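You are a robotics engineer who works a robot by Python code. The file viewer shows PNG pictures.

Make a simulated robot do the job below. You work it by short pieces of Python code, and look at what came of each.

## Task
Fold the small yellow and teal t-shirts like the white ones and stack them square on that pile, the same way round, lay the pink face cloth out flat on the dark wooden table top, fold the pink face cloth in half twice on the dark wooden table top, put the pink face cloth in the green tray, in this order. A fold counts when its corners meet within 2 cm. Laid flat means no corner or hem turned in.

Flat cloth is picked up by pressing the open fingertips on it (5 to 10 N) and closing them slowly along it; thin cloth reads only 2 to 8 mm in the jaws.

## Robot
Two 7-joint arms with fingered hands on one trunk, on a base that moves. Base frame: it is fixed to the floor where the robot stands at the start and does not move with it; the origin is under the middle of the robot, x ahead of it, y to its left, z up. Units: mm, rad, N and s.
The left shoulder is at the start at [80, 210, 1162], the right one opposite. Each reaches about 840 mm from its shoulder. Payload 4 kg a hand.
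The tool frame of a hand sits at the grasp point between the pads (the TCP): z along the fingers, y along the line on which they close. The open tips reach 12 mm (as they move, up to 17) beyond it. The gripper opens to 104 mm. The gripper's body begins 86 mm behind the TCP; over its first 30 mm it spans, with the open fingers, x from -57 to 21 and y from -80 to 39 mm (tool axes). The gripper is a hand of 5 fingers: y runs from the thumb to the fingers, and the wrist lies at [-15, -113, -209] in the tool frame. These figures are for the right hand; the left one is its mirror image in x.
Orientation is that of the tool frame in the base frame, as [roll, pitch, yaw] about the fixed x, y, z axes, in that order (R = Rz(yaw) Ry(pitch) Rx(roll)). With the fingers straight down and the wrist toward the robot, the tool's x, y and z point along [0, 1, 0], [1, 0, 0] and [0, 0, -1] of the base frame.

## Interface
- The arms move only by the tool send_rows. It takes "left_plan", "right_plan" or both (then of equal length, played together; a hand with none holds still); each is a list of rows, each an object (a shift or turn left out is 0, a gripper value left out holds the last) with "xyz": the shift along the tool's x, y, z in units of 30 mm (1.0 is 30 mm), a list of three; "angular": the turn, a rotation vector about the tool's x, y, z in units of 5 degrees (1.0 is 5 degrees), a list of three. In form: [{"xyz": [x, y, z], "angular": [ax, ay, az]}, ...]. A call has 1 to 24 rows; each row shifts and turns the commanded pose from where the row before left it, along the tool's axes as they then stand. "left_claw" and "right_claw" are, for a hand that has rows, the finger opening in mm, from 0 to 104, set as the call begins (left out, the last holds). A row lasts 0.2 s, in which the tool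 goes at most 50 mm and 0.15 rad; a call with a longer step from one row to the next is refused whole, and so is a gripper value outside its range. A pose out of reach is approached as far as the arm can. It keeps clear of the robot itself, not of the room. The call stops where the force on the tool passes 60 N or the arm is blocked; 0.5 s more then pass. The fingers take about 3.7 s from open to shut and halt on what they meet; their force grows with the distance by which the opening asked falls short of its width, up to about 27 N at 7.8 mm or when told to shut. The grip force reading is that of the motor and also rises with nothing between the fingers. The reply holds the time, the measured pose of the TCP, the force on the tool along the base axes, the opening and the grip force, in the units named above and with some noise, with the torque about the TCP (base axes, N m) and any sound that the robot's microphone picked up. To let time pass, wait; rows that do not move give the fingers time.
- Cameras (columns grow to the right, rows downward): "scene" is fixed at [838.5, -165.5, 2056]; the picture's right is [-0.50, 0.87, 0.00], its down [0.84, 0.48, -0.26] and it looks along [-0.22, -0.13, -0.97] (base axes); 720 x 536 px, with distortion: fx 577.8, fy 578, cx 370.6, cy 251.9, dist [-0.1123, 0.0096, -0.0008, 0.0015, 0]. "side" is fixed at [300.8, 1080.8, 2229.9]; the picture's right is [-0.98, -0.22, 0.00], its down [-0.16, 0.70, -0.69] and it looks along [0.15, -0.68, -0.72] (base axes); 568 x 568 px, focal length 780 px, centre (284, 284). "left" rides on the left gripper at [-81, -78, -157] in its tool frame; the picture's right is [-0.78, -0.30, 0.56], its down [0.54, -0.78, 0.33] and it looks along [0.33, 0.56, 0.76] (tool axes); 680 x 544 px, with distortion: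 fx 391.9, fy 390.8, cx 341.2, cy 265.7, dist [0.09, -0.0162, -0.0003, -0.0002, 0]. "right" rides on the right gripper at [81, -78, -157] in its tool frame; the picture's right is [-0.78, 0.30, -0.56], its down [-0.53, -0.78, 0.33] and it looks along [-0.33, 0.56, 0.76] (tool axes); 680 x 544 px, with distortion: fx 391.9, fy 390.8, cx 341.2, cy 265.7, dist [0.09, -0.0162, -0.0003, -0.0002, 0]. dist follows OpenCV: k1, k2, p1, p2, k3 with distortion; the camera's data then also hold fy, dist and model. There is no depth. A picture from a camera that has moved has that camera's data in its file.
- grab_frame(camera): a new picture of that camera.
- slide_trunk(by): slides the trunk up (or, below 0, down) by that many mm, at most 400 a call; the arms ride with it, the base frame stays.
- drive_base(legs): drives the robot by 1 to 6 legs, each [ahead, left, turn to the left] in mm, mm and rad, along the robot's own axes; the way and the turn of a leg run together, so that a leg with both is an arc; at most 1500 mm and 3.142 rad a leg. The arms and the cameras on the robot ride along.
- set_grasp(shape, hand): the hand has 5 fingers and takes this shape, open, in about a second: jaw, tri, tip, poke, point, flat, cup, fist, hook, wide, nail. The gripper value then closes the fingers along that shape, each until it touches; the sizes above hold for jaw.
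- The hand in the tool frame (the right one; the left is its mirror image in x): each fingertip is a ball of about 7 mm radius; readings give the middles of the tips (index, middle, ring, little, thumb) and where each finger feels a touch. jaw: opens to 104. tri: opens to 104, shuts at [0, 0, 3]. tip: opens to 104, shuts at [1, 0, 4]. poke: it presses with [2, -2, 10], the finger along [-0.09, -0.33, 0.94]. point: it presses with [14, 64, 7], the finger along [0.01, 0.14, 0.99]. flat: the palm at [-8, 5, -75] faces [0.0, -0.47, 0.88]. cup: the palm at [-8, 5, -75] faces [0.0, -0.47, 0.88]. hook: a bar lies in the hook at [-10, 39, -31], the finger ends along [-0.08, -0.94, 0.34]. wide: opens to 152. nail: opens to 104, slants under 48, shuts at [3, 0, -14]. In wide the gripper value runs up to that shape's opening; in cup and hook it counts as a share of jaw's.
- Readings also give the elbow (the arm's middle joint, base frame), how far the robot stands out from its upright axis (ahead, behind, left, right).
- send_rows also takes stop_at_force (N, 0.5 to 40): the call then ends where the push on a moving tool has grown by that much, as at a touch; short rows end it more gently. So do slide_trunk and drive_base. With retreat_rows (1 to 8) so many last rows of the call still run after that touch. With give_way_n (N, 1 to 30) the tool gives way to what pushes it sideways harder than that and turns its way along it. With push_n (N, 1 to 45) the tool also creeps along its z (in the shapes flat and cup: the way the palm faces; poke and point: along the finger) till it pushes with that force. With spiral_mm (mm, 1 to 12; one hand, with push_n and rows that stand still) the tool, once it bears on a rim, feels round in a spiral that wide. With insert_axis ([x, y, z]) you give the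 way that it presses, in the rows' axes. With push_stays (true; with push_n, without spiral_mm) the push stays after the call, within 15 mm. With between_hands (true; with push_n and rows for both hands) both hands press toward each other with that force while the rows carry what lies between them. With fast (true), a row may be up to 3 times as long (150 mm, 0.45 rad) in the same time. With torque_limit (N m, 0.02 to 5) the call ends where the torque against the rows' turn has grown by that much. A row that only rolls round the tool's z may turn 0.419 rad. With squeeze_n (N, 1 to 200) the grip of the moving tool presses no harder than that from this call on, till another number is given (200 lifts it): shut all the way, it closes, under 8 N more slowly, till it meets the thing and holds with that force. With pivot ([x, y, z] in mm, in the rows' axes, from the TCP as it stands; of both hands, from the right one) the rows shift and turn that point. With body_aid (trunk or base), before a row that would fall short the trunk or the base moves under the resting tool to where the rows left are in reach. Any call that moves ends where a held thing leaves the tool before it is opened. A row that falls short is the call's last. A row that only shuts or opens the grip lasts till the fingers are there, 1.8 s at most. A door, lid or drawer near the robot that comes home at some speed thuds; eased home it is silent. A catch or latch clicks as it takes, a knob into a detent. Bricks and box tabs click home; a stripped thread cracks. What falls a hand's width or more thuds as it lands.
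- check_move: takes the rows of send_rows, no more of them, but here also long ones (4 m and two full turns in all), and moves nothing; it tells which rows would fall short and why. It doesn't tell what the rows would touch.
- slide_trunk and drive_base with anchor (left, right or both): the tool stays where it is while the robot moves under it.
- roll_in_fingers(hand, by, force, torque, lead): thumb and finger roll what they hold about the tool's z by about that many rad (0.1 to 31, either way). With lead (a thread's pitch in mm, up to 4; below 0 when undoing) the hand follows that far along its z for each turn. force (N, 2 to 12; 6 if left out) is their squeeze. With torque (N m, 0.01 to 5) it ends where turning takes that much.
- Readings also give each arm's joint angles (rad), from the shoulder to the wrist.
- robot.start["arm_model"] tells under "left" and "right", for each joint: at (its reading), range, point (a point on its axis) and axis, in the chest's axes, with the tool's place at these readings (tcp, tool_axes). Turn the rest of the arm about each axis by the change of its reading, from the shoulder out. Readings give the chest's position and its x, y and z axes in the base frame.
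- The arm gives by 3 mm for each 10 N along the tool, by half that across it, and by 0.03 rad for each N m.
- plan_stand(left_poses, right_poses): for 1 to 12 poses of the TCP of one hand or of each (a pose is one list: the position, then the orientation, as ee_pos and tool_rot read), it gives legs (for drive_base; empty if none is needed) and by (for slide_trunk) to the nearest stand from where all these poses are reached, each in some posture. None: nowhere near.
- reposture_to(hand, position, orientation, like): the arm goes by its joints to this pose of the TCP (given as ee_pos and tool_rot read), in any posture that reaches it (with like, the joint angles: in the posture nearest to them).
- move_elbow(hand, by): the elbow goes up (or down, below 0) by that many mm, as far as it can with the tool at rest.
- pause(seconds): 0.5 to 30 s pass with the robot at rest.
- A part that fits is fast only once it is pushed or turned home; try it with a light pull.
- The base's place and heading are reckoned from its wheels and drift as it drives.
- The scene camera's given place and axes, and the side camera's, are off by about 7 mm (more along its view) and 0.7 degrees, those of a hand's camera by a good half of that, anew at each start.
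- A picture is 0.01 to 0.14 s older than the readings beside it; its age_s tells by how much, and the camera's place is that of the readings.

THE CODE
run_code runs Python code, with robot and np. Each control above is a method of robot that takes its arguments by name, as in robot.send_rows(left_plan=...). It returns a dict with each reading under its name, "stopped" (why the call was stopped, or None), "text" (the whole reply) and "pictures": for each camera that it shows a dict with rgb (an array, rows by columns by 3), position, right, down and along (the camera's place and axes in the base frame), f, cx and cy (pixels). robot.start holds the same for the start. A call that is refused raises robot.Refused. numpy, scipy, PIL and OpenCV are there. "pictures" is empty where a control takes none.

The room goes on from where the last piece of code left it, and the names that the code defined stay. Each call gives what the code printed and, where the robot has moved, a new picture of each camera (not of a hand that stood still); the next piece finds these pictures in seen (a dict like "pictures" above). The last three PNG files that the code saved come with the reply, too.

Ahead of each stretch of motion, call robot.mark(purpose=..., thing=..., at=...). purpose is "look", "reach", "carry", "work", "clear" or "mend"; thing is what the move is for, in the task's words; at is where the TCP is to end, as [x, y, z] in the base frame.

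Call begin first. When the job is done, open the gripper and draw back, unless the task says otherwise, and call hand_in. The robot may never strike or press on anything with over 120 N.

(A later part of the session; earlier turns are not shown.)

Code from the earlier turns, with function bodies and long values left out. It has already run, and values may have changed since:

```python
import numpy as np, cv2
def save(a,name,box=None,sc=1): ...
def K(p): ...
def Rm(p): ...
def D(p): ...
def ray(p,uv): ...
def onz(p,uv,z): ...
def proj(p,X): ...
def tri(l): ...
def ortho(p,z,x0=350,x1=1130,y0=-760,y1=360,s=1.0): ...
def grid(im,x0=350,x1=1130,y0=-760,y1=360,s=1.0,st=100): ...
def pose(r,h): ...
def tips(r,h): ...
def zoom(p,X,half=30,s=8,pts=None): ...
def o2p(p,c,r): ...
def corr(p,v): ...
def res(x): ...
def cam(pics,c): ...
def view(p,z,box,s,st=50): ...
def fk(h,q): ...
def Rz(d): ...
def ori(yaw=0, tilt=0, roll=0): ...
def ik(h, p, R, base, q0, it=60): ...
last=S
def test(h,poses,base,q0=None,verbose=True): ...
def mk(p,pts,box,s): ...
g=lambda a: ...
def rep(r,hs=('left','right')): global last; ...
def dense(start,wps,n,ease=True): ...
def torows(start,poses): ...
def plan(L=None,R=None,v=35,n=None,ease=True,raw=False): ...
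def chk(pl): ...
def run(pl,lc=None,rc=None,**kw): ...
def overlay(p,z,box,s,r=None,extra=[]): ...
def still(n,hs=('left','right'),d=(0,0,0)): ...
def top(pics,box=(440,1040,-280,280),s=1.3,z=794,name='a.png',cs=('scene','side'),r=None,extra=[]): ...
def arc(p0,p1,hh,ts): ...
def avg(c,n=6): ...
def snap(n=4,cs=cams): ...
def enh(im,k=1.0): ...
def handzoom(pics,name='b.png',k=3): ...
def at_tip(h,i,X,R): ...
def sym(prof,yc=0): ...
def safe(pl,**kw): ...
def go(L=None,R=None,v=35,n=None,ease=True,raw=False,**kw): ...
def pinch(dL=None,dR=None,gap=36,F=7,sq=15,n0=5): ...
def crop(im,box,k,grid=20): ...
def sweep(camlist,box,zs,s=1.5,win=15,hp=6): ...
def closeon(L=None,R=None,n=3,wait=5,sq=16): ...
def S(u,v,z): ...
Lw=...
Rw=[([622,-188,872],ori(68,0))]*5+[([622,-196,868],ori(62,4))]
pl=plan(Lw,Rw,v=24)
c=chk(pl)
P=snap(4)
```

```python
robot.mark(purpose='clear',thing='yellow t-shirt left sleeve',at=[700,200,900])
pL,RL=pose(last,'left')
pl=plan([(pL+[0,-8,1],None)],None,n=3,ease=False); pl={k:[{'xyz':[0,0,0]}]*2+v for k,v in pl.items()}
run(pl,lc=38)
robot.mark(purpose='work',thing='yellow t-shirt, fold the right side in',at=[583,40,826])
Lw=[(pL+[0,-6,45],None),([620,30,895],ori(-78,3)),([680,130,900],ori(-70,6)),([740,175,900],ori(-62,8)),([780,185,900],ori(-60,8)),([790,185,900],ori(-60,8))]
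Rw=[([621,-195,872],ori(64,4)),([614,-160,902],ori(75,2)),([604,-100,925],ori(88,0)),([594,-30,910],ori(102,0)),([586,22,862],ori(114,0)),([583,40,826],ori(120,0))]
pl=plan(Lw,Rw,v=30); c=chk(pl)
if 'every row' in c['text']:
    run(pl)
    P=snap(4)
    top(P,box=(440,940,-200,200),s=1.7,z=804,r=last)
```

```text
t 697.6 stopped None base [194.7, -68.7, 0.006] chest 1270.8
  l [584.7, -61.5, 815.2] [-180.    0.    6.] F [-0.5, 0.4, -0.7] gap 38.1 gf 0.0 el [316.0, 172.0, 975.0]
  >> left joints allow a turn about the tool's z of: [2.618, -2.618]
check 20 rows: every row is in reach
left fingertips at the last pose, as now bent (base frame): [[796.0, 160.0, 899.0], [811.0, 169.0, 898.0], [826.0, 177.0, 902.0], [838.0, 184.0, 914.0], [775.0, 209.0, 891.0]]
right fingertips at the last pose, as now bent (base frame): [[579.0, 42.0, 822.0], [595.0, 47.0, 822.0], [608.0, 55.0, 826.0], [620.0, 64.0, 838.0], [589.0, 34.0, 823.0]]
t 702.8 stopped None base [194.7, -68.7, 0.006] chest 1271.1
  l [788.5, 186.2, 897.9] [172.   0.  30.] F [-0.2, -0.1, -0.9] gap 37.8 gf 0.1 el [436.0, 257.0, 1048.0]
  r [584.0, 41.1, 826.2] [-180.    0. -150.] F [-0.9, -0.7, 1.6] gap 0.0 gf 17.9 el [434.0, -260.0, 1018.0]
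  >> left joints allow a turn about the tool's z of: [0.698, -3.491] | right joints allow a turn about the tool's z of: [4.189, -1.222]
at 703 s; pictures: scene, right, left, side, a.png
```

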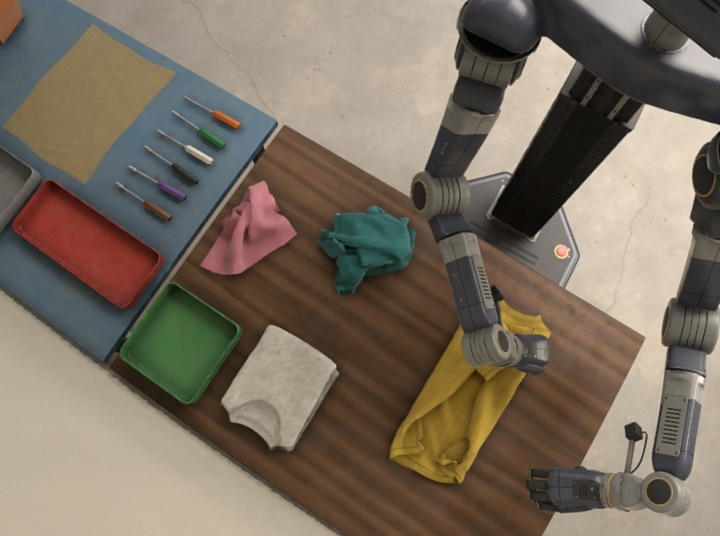

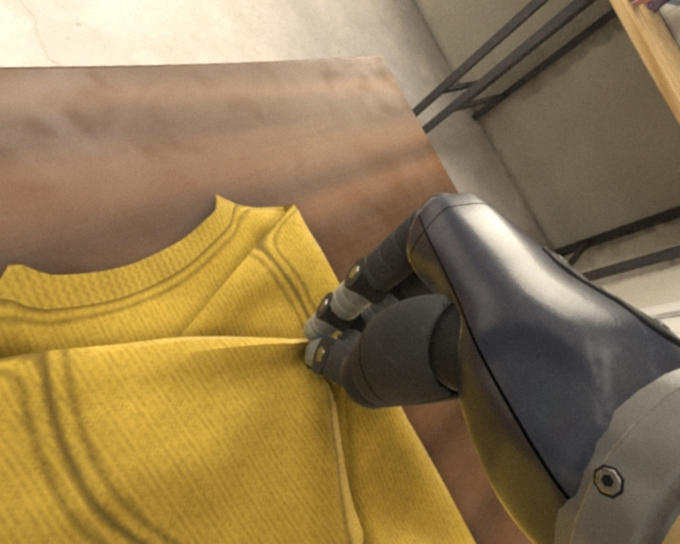

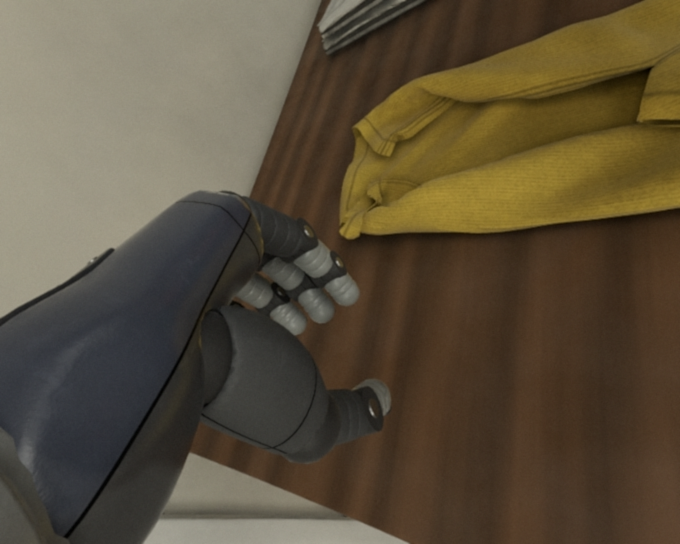

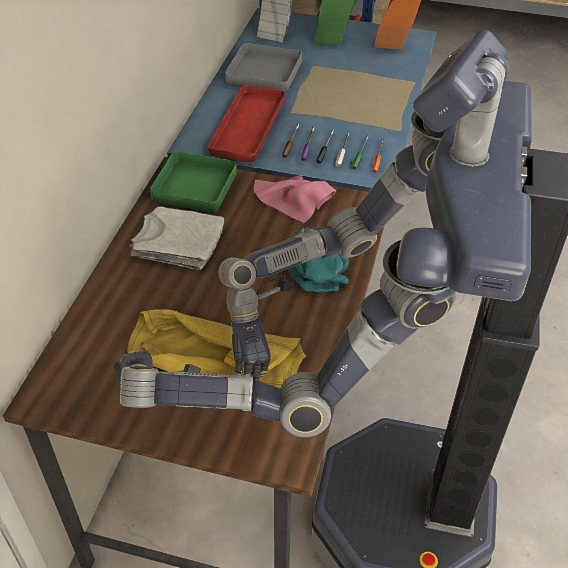

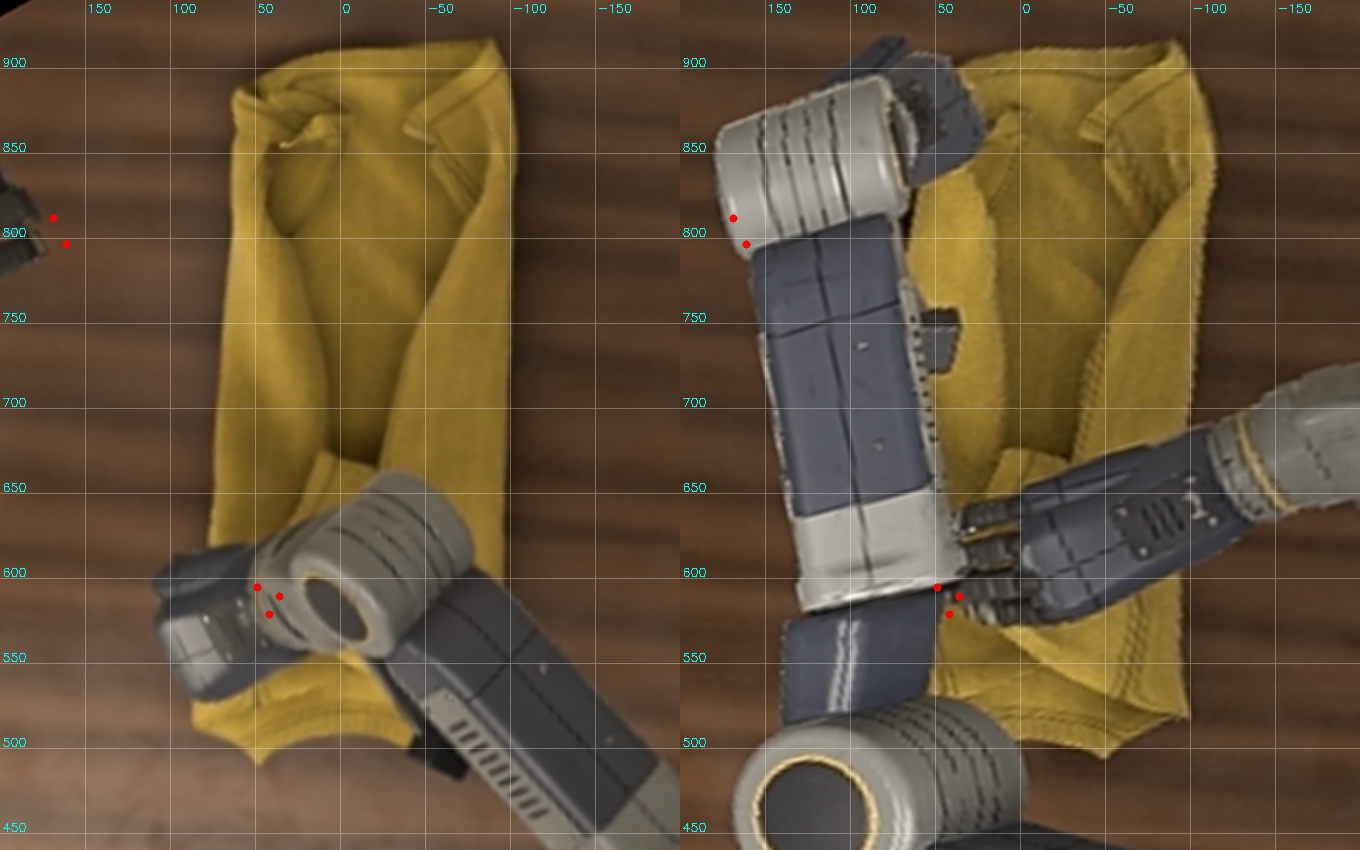

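```python
p=snap(4)
top(p,box=(440,1040,-280,280),s=1.3,z=800,r=last)
save(np.hstack([p['left']['rgb'],p['right']['rgb']]),'b.png')
rep(last)
```

```text
t 702.8 stopped None base [194.7, -68.7, 0.006] chest 1271.1
  l [788.5, 186.2, 897.9] [172.   0.  30.] F [-0.2, -0.1, -0.9] gap 37.8 gf 0.1 el [436.0, 257.0, 1048.0]
  r [584.0, 41.1, 826.2] [-180.    0. -150.] F [-0.9, -0.7, 1.6] gap 0.0 gf 17.9 el [434.0, -260.0, 1018.0]
  >> left joints allow a turn about the tool's z of: [0.698, -3.491] | right joints allow a turn about the tool's z of: [4.189, -1.222]
at 703 s; pictures: a.png, b.png
```

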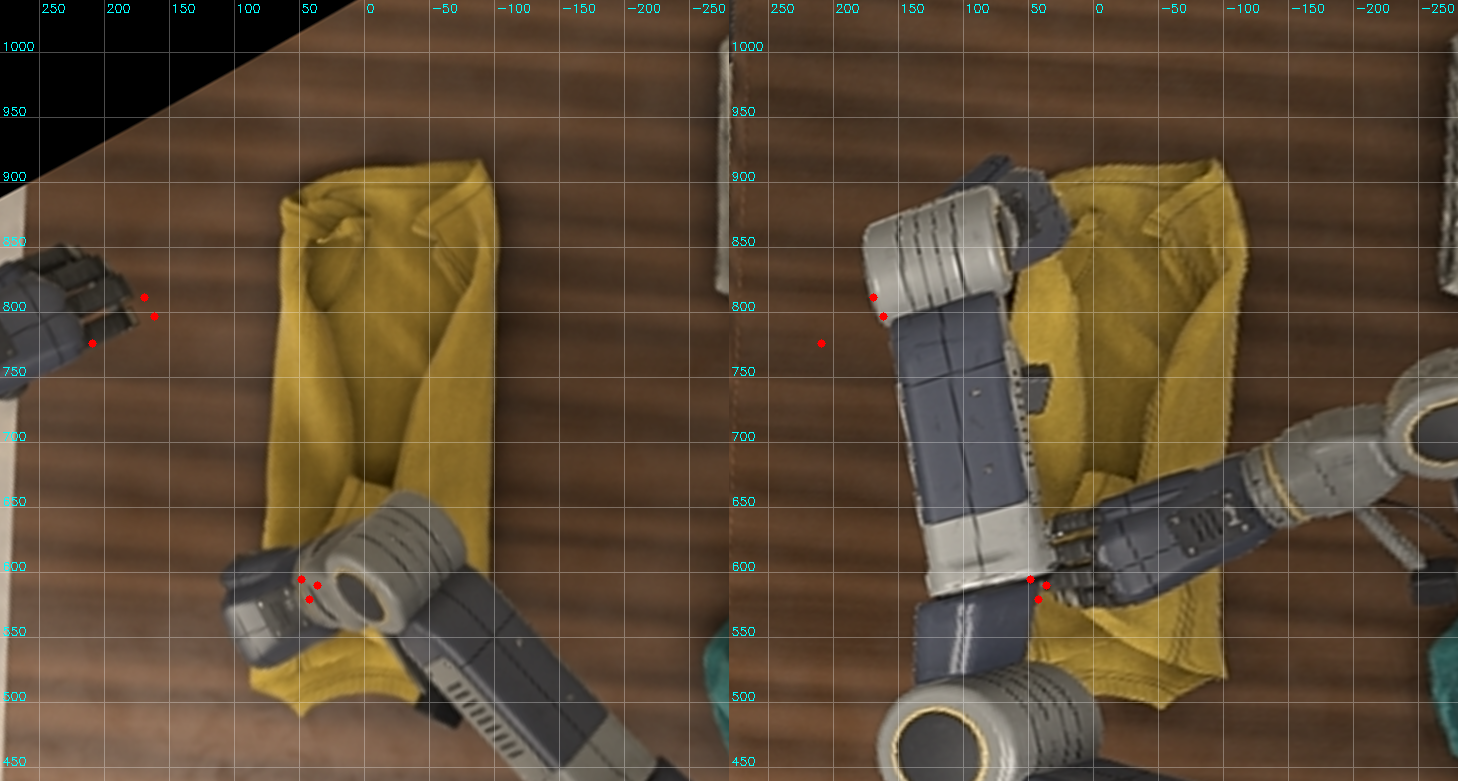

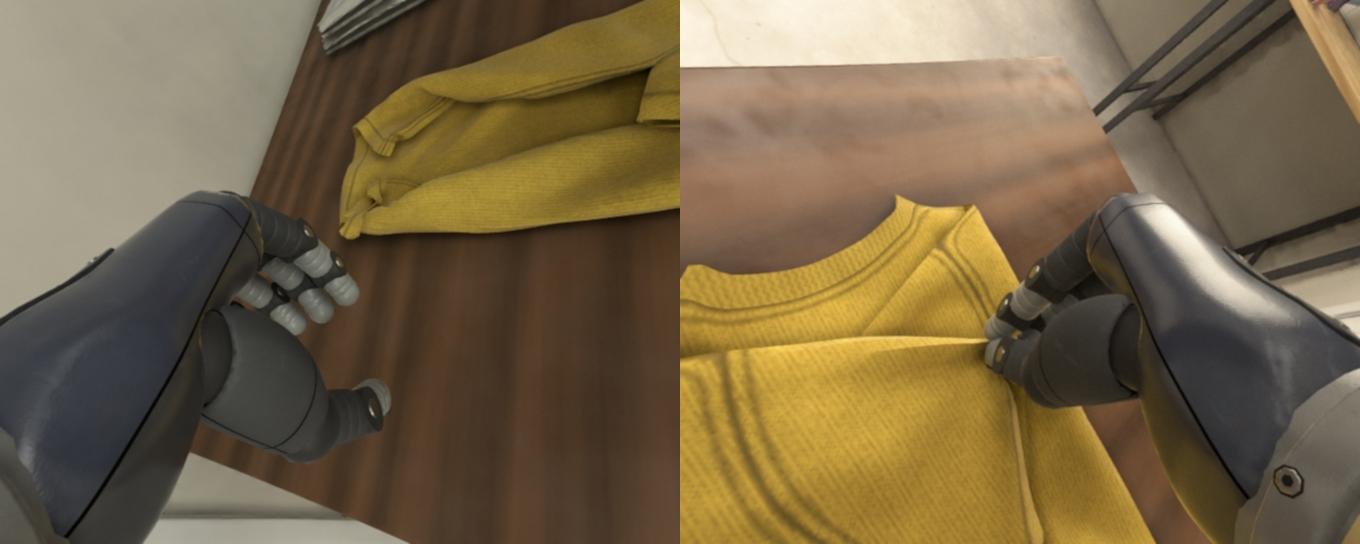

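```python
robot.mark(purpose='work',thing='yellow t-shirt',at=[584,52,819])
go(R=[([584,52,819],ori(120,0))],n=3)
robot.mark(purpose='clear',thing='yellow t-shirt',at=[560,-60,900])
pl=plan(R=[([582,57,821],ori(120,0))],n=3); pl['right_plan']+=[{'xyz':[0,0,0]}]*4
run(pl,rc=38)
go(R=[([580,60,860],ori(118,0)),([560,0,900],ori(90,4)),([545,-90,890],ori(45,10))],L=[([700,150,905],ori(-52,9)),([600,120,900],ori(-45,10)),([540,90,890],ori(-42,10))],v=40)
p=snap(4)
top(p,box=(440,1040,-280,280),s=1.3,z=800,r=last)
save(np.hstack([p['left']['rgb'],p['right']['rgb']]),'b.png')
```

```text
t 703.9 stopped None base [194.7, -68.7, 0.006] chest 1271.1
  r [584.3, 52.2, 818.3] [-180.   -0. -150.] F [0.3, 0.4, 0.4] gap 0.0 gf 18.0 el [439.0, -252.0, 1022.0]
  >> right joints allow a turn about the tool's z of: [3.84, -1.047]
t 705.4 stopped None base [194.7, -68.7, 0.006] chest 1271.1
  r [582.3, 56.5, 821.1] [ 180.    0. -150.] F [-1.2, 0.3, 0.4] gap 39.3 gf 0.1 el [438.0, -251.0, 1021.0]
  >> left_mean force: [-0.41, 0.3, -0.36] | right_mean force: [-1.06, 0.06, 0.15] | right joints allow a turn about the tool's z of: [3.84, -1.047]
t 709.2 stopped None base [194.7, -68.7, 0.006] chest 1271.2
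  l [539.7, 88.9, 889.5] [170.  -0.  48.] F [0.0, 1.2, -0.8] gap 37.8 gf 0.1 el [188.0, 52.0, 996.0]
  r [543.9, -89.5, 890.3] [170.   0. 135.] F [-1.1, 0.4, -1.2] gap 39.3 gf 0.1 el [169.0, -274.0, 990.0]
  >> left joints allow a turn about the tool's z of: [4.538, -0.175] | right joints allow a turn about the tool's z of: [0.873, -4.189]
at 709 s; pictures: scene, right, left, side, a.png, b.png
```

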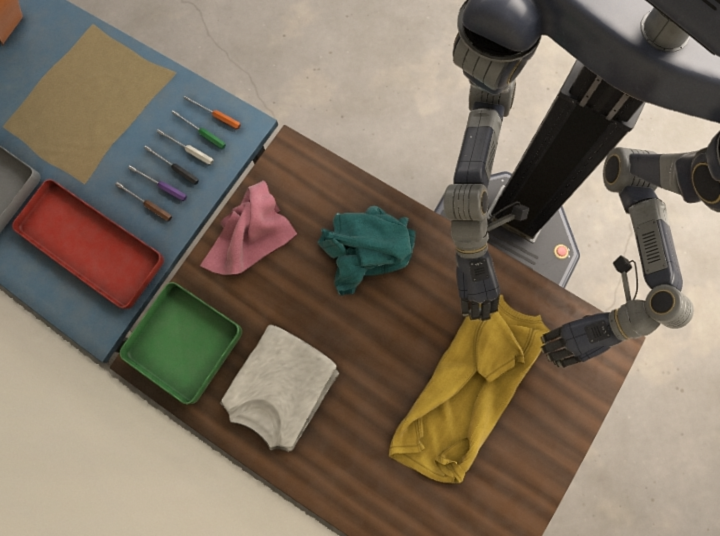

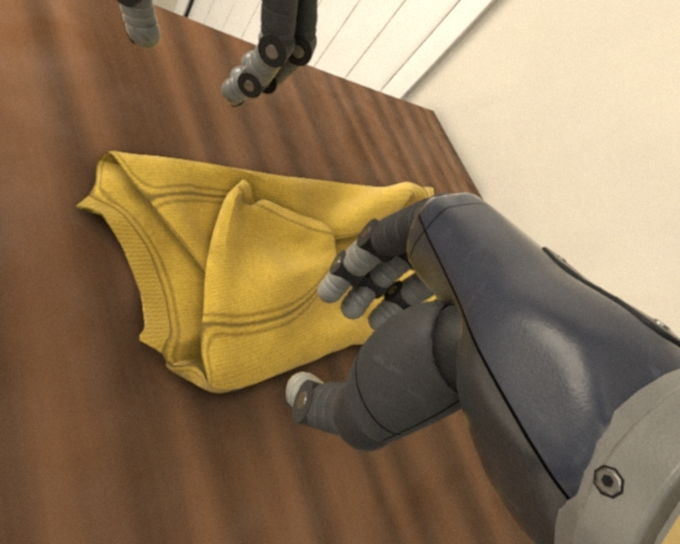

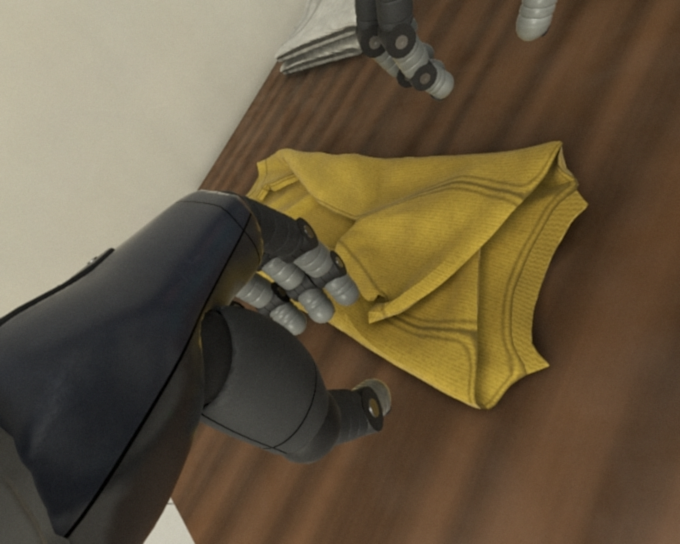

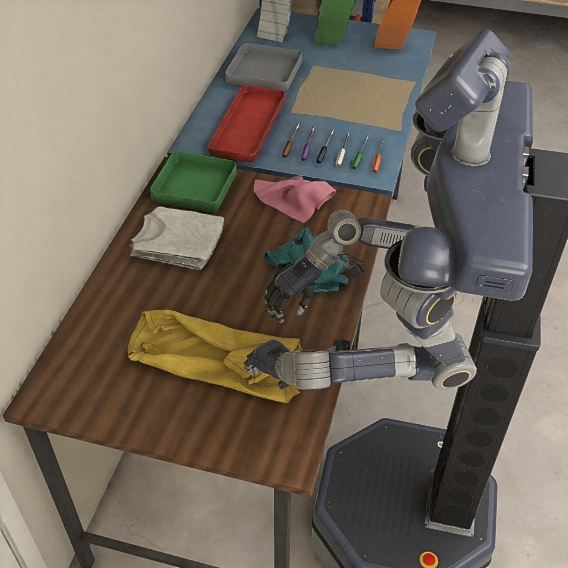

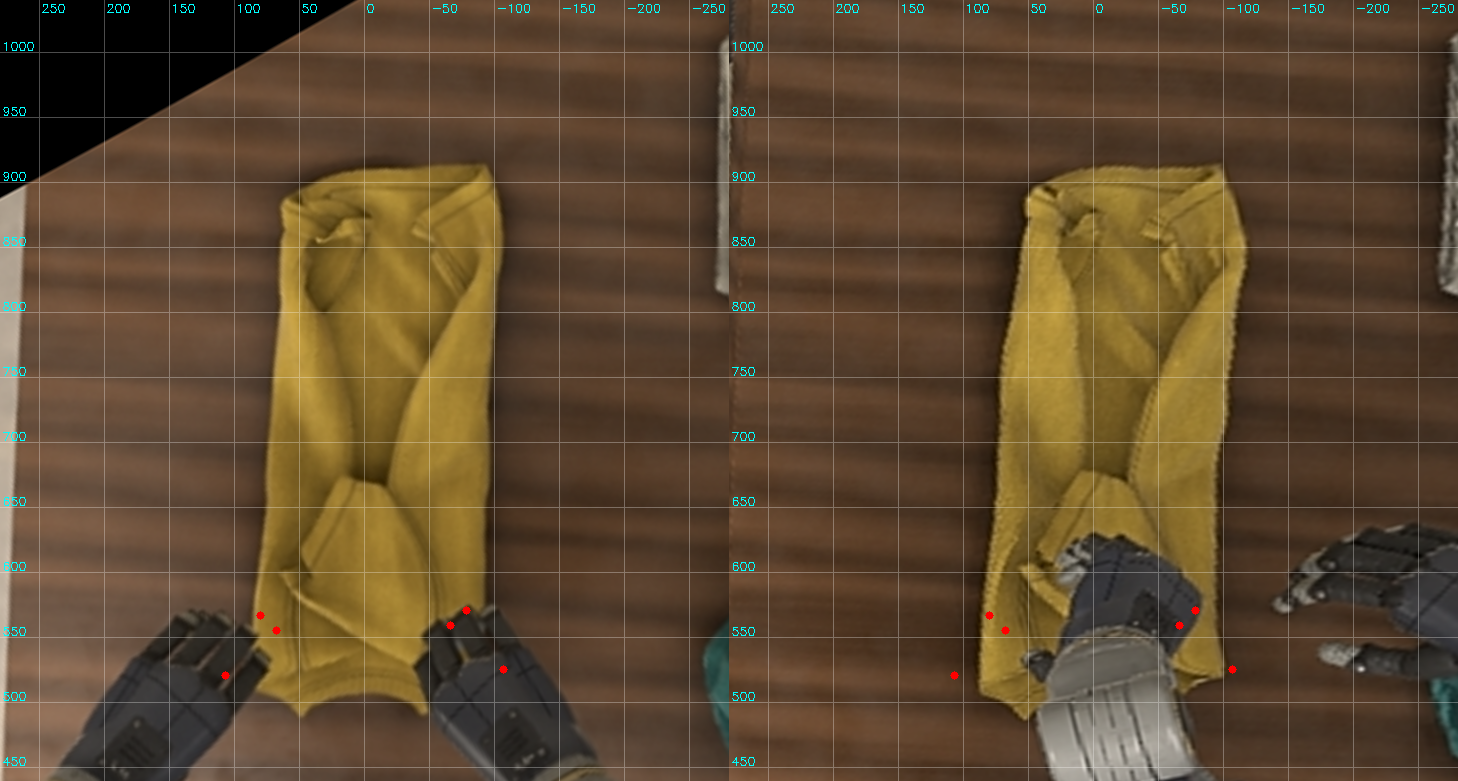

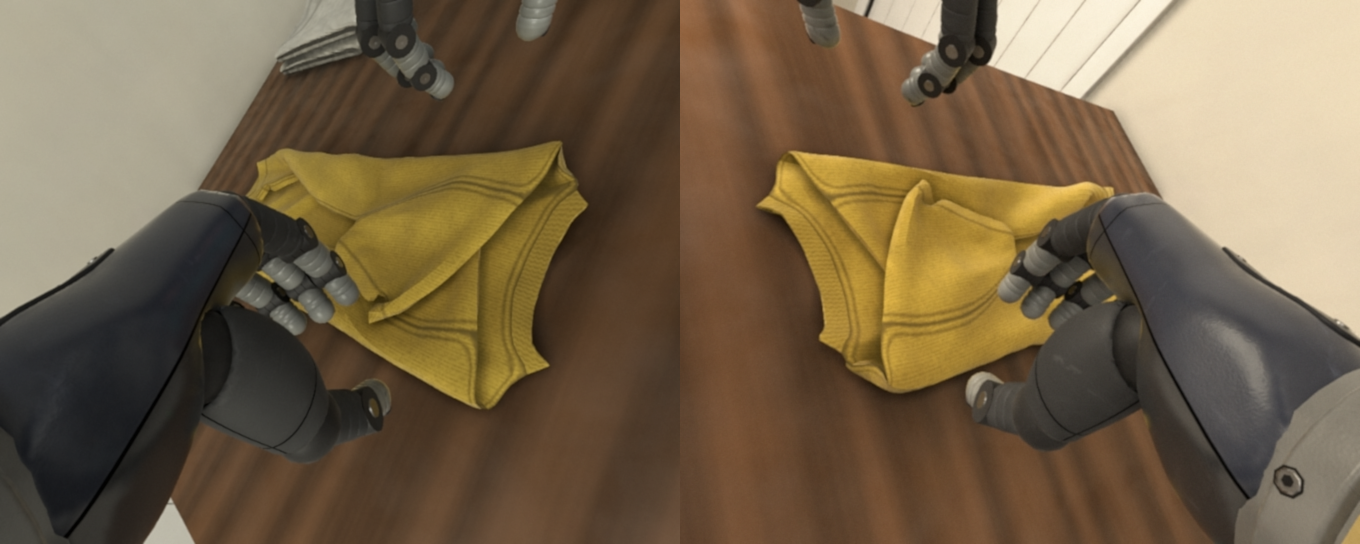

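```python
cl,cr=cam(p,'left'),cam(p,'right')
print('Lsh',tri([(cl,(484,408)),(cr,(110,152))]))
print('Rsh',tri([(cl,(560,142)),(cr,(213,391))]))
print('Lcol',tri([(cl,(549,366)),(cr,(77,206))]))
print('Rcol',tri([(cl,(587,206)),(cr,(140,338))]))
top(p,box=(460,660,-150,150),s=2.4,z=800,r=last,cs=('left','right'))
print(pose(last,'left')[0],pose(last,'right')[0])
```

```text
Lsh (array([510.5,  86.9, 801.8]), [2.6, 2.6])
Rsh (array([519.7, -86.2, 812.9]), [1.0, 1.0])
Lcol (array([487.6,  50.9, 793.2]), [0.2, 0.2])
Rcol (array([493.7, -44. , 806.3]), [0.4, 0.4])
[539.7  88.9 889.5] [543.9 -89.5 890.3]
at 709 s; pictures: a.png
```

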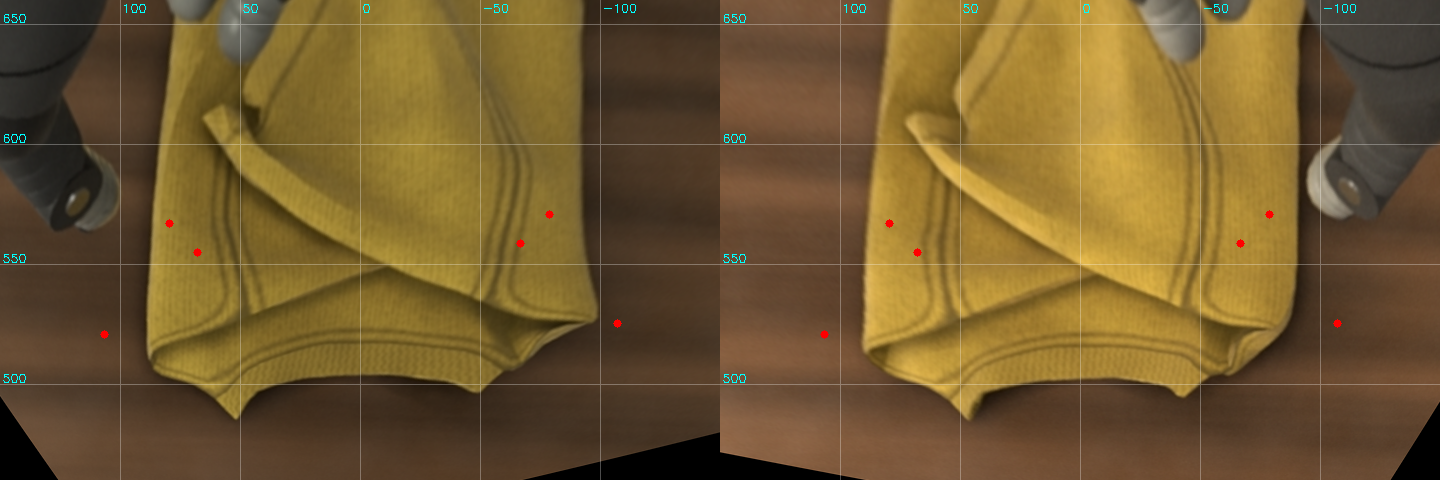

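```python
robot.mark(purpose='reach',thing='yellow t-shirt',at=[524,82,811])
go(L=[([526,84,845],ori(-40,10)),([524,82,811],ori(-40,10))],R=[([535,-84,845],ori(40,10)),([533,-82,811],ori(40,10))],v=22)
r=pinch(dL=5,dR=5,gap=38,F=6,sq=20,n0=4)
p=snap(3)
top(p,box=(440,1040,-280,280),s=1.3,z=800,r=last)
save(np.hstack([p['left']['rgb'],p['right']['rgb']]),'b.png')
```

```text
t 711.4 stopped None base [194.8, -68.7, 0.006] chest 1271.2
  l [523.6, 82.2, 811.0] [170.   0.  50.] F [-0.2, 0.2, 0.9] gap 37.8 gf 0.1 el [142.0, 73.0, 1008.0]
  r [532.0, -82.8, 811.2] [170.   0. 130.] F [-0.9, 1.1, -1.1] gap 39.3 gf 0.1 el [137.0, -267.0, 1004.0]
  >> left joints allow a turn about the tool's z of: [1.571, 0.0] | right joints allow a turn about the tool's z of: [0.349, -4.712]
t 712.5 stopped None base [194.7, -68.7, 0.006] chest 1271.4
  l [523.4, 81.1, 806.9] [170.  -0.  50.] F [-1.0, 2.5, 6.2] gap 38.4 gf 0.1 el [142.0, 74.0, 1008.0]
  r [533.3, -81.0, 806.8] [170.   0. 130.] F [-0.1, -2.1, 8.2] gap 38.4 gf 0.0 el [140.0, -268.0, 1003.0]
  >> left_mean force: [-0.47, 1.04, 2.77] | left_touch: [-, -, -, -, [-3.3, -30.8, 12.0]] | right_mean force: [-0.58, 0.81, 3.04] | right_touch: [-, -, -, -, [4.6, -29.9, 12.0]] | left joints allow a turn about the tool's z of: [1.571, 0.0] | right joints allow a turn about the tool's z of: [0.349, -4.712]
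t 716.9 stopped None base [194.7, -68.7, 0.006] chest 1271.3
  l [528.0, 77.8, 803.5] [170.  -0.  50.] F [-2.4, 1.9, 6.7] gap 0.0 gf 20.1 el [145.0, 76.0, 1006.0]
  r [537.2, -78.2, 804.5] [170.   0. 130.] F [-1.3, -0.7, 7.1] gap 0.0 gf 19.9 el [144.0, -268.0, 1000.0]
  >> left_mean force: [-2.02, 2.18, 5.71] | right_mean force: [-1.33, -1.13, 5.65] | right_touch: [-, -, -, -, [3.8, -13.2, 13.2]] | left joints allow a turn about the tool's z of: [1.745, 0.0] | right joints allow a turn about the tool's z of: [0.349, -4.538]
left tips y [5.0, -2.1, -0.6, 2.0, -4.0]
right tips y [4.4, 2.5, -0.2, 2.0, -9.0]
at 717 s; pictures: scene, right, left, side, a.png, b.png
```

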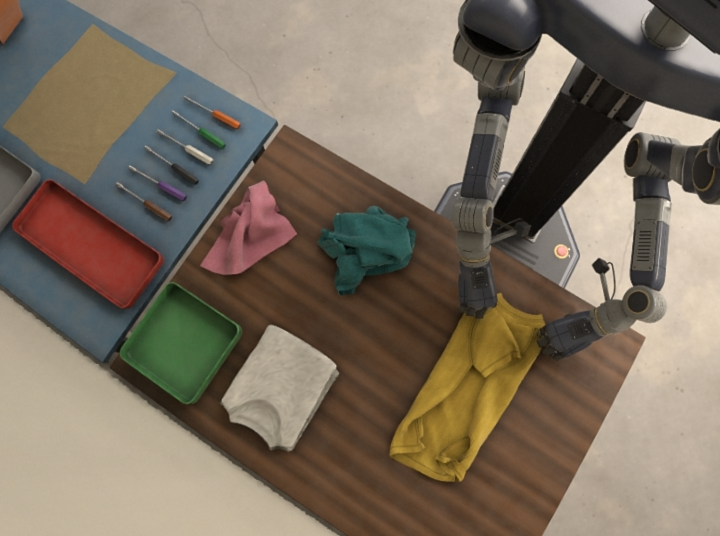

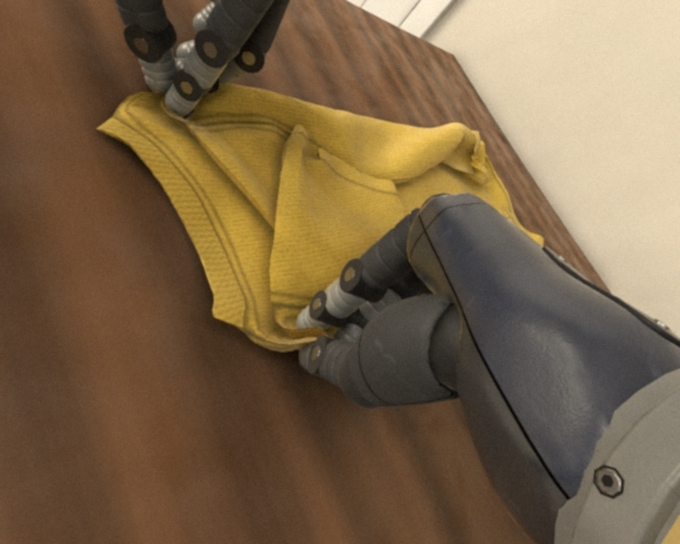

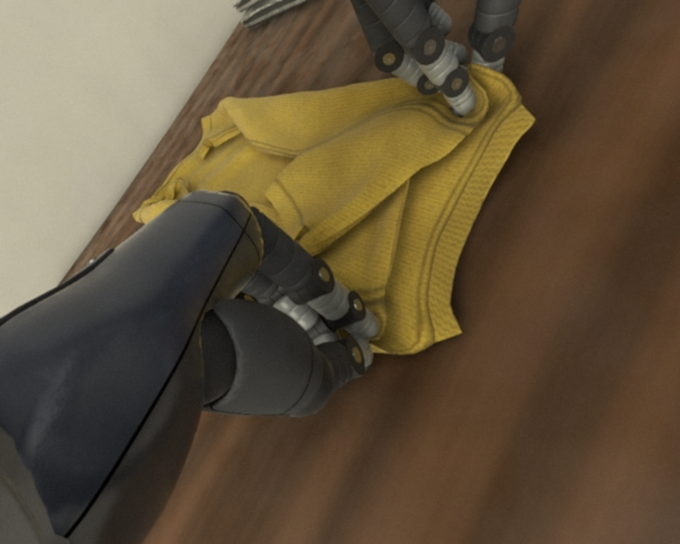

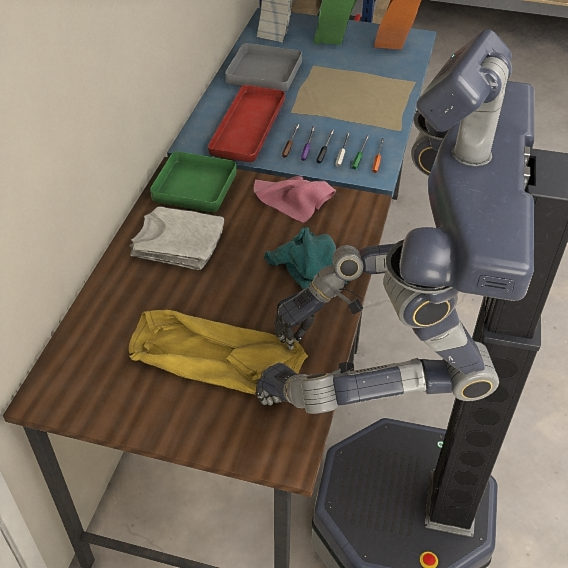

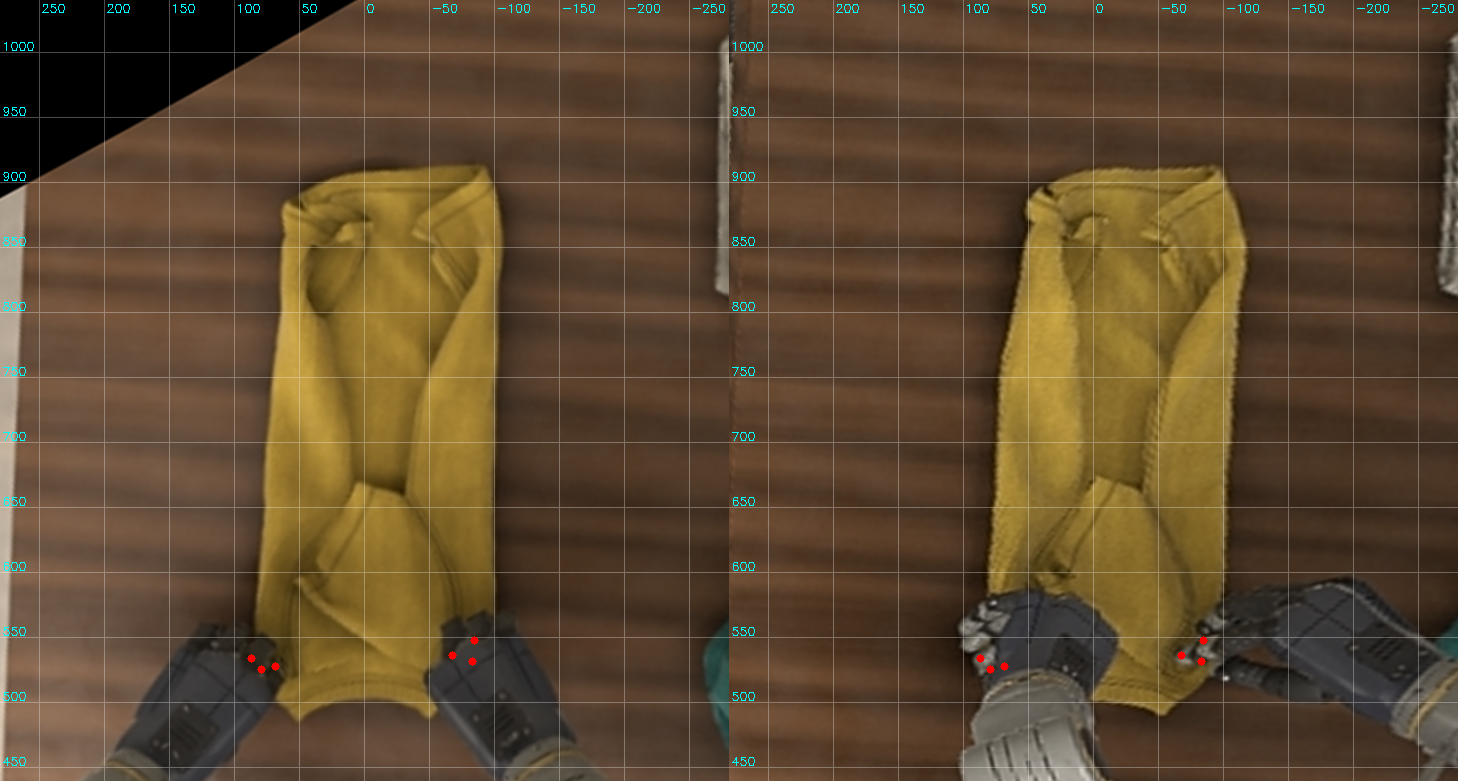

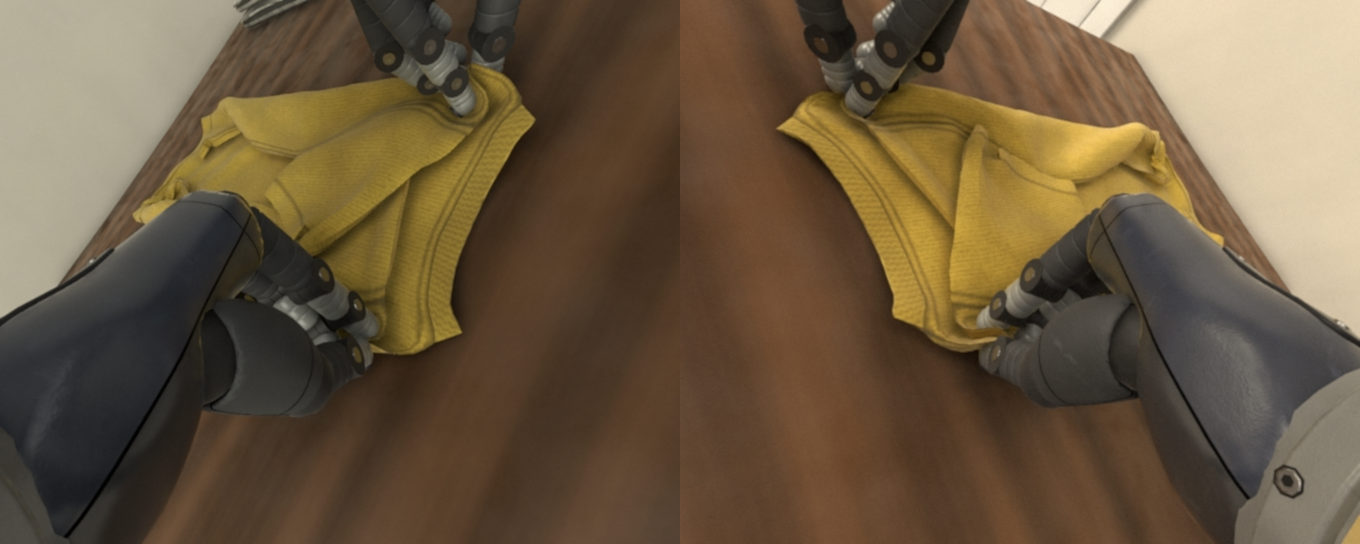

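```python
robot.mark(purpose='work',thing='yellow t-shirt',at=[540,77,845])
go(L=[([536,77,845],ori(-40,10))],R=[([544,-77,845],ori(40,10))],v=18)
print([t[1] for t in last['left_fingertips']],[t[1] for t in last['right_fingertips']])
p=snap(3)
save(np.hstack([p['left']['rgb'],p['right']['rgb']]),'b.png')
```

```text
t 718.5 stopped None base [194.7, -68.7, 0.006] chest 1271.2
  l [537.4, 77.0, 841.8] [170.   0.  50.] F [0.0, -0.2, -1.6] gap 0.0 gf 19.9 el [152.0, 82.0, 1002.0]
  r [544.7, -76.7, 840.9] [170.  -0. 130.] F [-0.1, 1.3, -0.3] gap 0.0 gf 20.4 el [155.0, -270.0, 996.0]
  >> left joints allow a turn about the tool's z of: [1.396, -0.175] | right joints allow a turn about the tool's z of: [0.524, -4.538]
[5.0, -2.1, -0.6, 2.0, -4.0] [4.4, 2.5, 0.2, 2.0, -9.0]
at 719 s; pictures: scene, right, left, side, b.png
```

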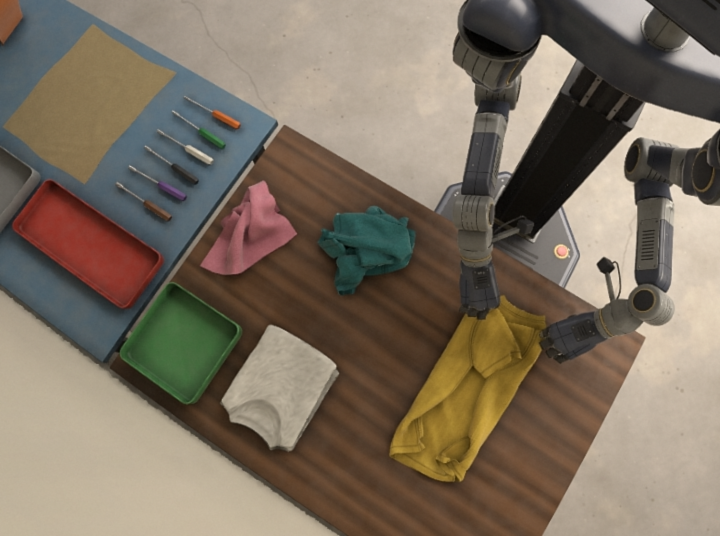

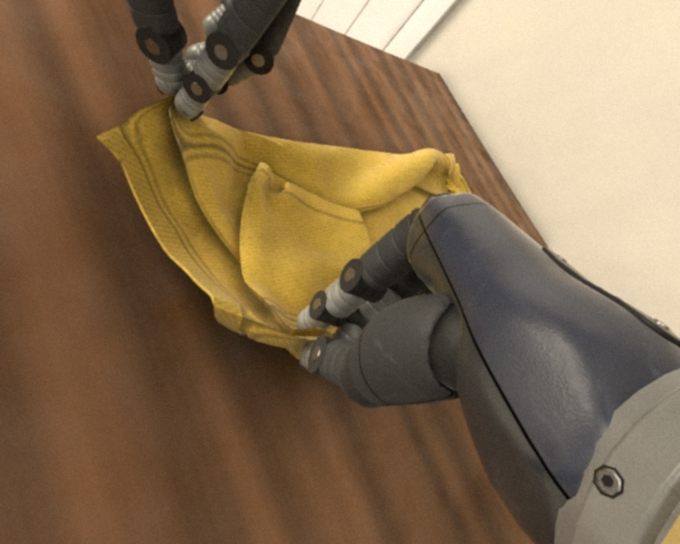

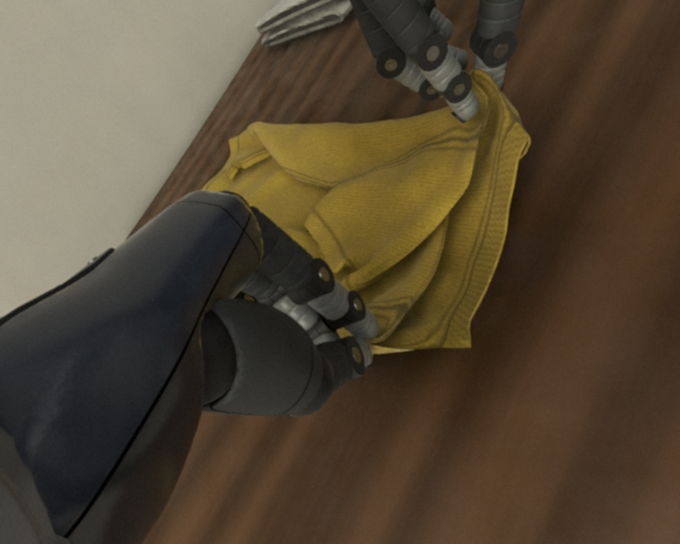

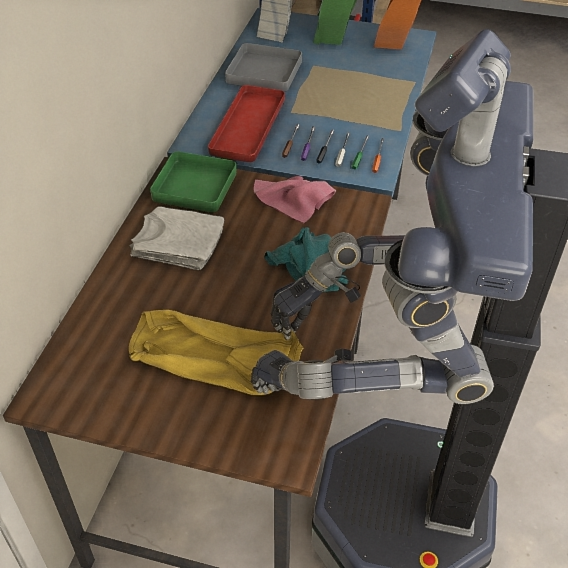

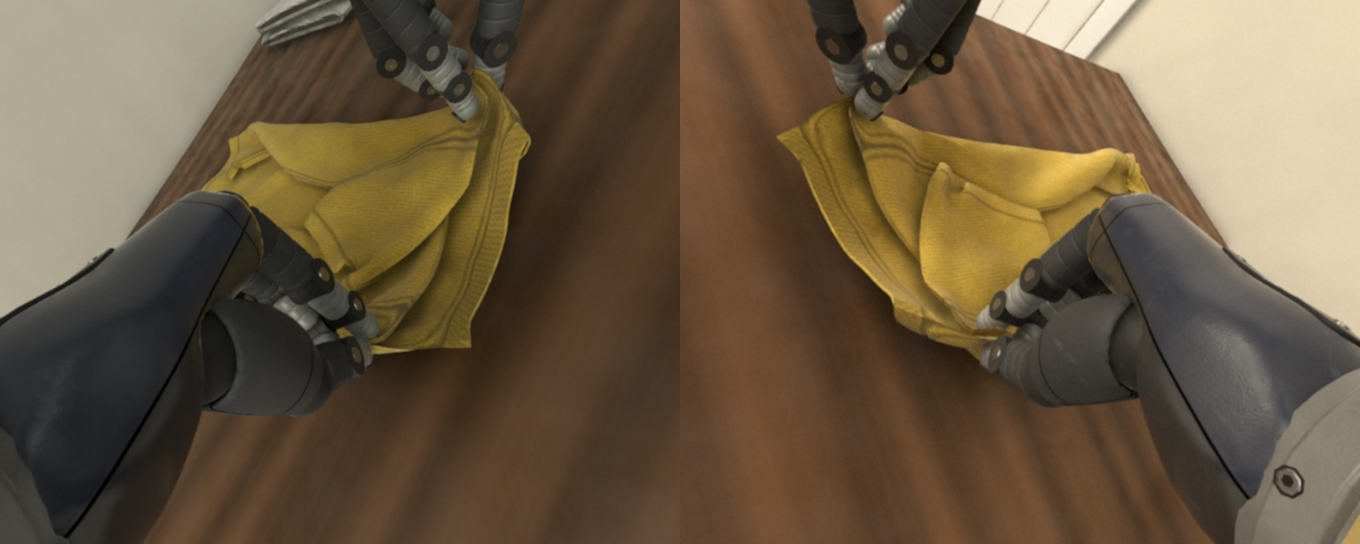

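```python
def halfarc(xf,rad,angs,y0,y1,hw=75):
    L=[];R=[]
    for a in angs:
        t=a/180; x=xf-rad*np.cos(np.radians(a)); z=805+rad*np.sin(np.radians(a)); yc=y0+(y1-y0)*(1-np.cos(np.radians(a)))/2
        yw=40-10*t; tl=10-14*t
        L.append(([x,yc+hw,z],ori(-yw,tl))); R.append(([x,yc-hw,z],ori(yw,tl)))
    return L,R
robot.mark(purpose='work',thing='yellow t-shirt',at=[866,58,842])
L,R=halfarc(708,164,[30,50,70,90],0,-17)
go(L,R,v=30)
rep(robot.drive_base(legs=[[70,0,0]],anchor='both'))
L,R=halfarc(708,162,[110,130,150,166],0,-17)
go(L,R,v=28)
p=snap(3)
top(p,box=(600,1040,-240,200),s=1.6,z=800,r=last)
save(np.hstack([p['left']['rgb'],p['right']['rgb']]),'b.png')
```

```text
t 721.1 stopped None base [194.7, -68.7, 0.006] chest 1270.9
  l [708.1, 66.9, 969.0] [177.   0.  55.] F [-0.5, 0.0, -0.7] gap 0.0 gf 19.6 el [375.0, 177.0, 991.0]
  r [708.3, -83.1, 969.5] [177.  -0. 125.] F [0.5, 1.7, -0.5] gap 0.0 gf 19.7 el [409.0, -309.0, 1004.0]
  >> left joints allow a turn about the tool's z of: [2.967, -3.84] | right joints allow a turn about the tool's z of: [3.316, -2.967]
t 723.3 stopped None base [261.9, -69.1, 0.006] chest 1271.0
  l [706.6, 67.8, 968.7] [177.   0.  55.] F [1.8, 0.6, -0.9] gap 0.0 gf 19.8 el [386.0, 162.0, 975.0]
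  r [706.3, -82.6, 969.1] [177.  -0. 125.] F [1.4, 0.2, -2.0] gap 0.0 gf 20.2 el [423.0, -304.0, 982.0]
t 726.1 stopped None base [261.8, -69.2, 0.006] chest 1271.0
  l [865.9, 58.1, 843.5] [-177.    0.   59.] F [0.2, 0.1, 0.6] gap 0.0 gf 20.3 el [489.0, 170.0, 1011.0]
  r [865.6, -91.8, 843.6] [-177.    0.  121.] F [1.0, 0.5, 0.2] gap 0.0 gf 20.1 el [516.0, -293.0, 1025.0]
  >> left joints allow a turn about the tool's z of: [1.047, -2.094] | right joints allow a turn about the tool's z of: [1.745, -1.047]
at 726 s; pictures: scene, right, left, side, a.png, b.png
```

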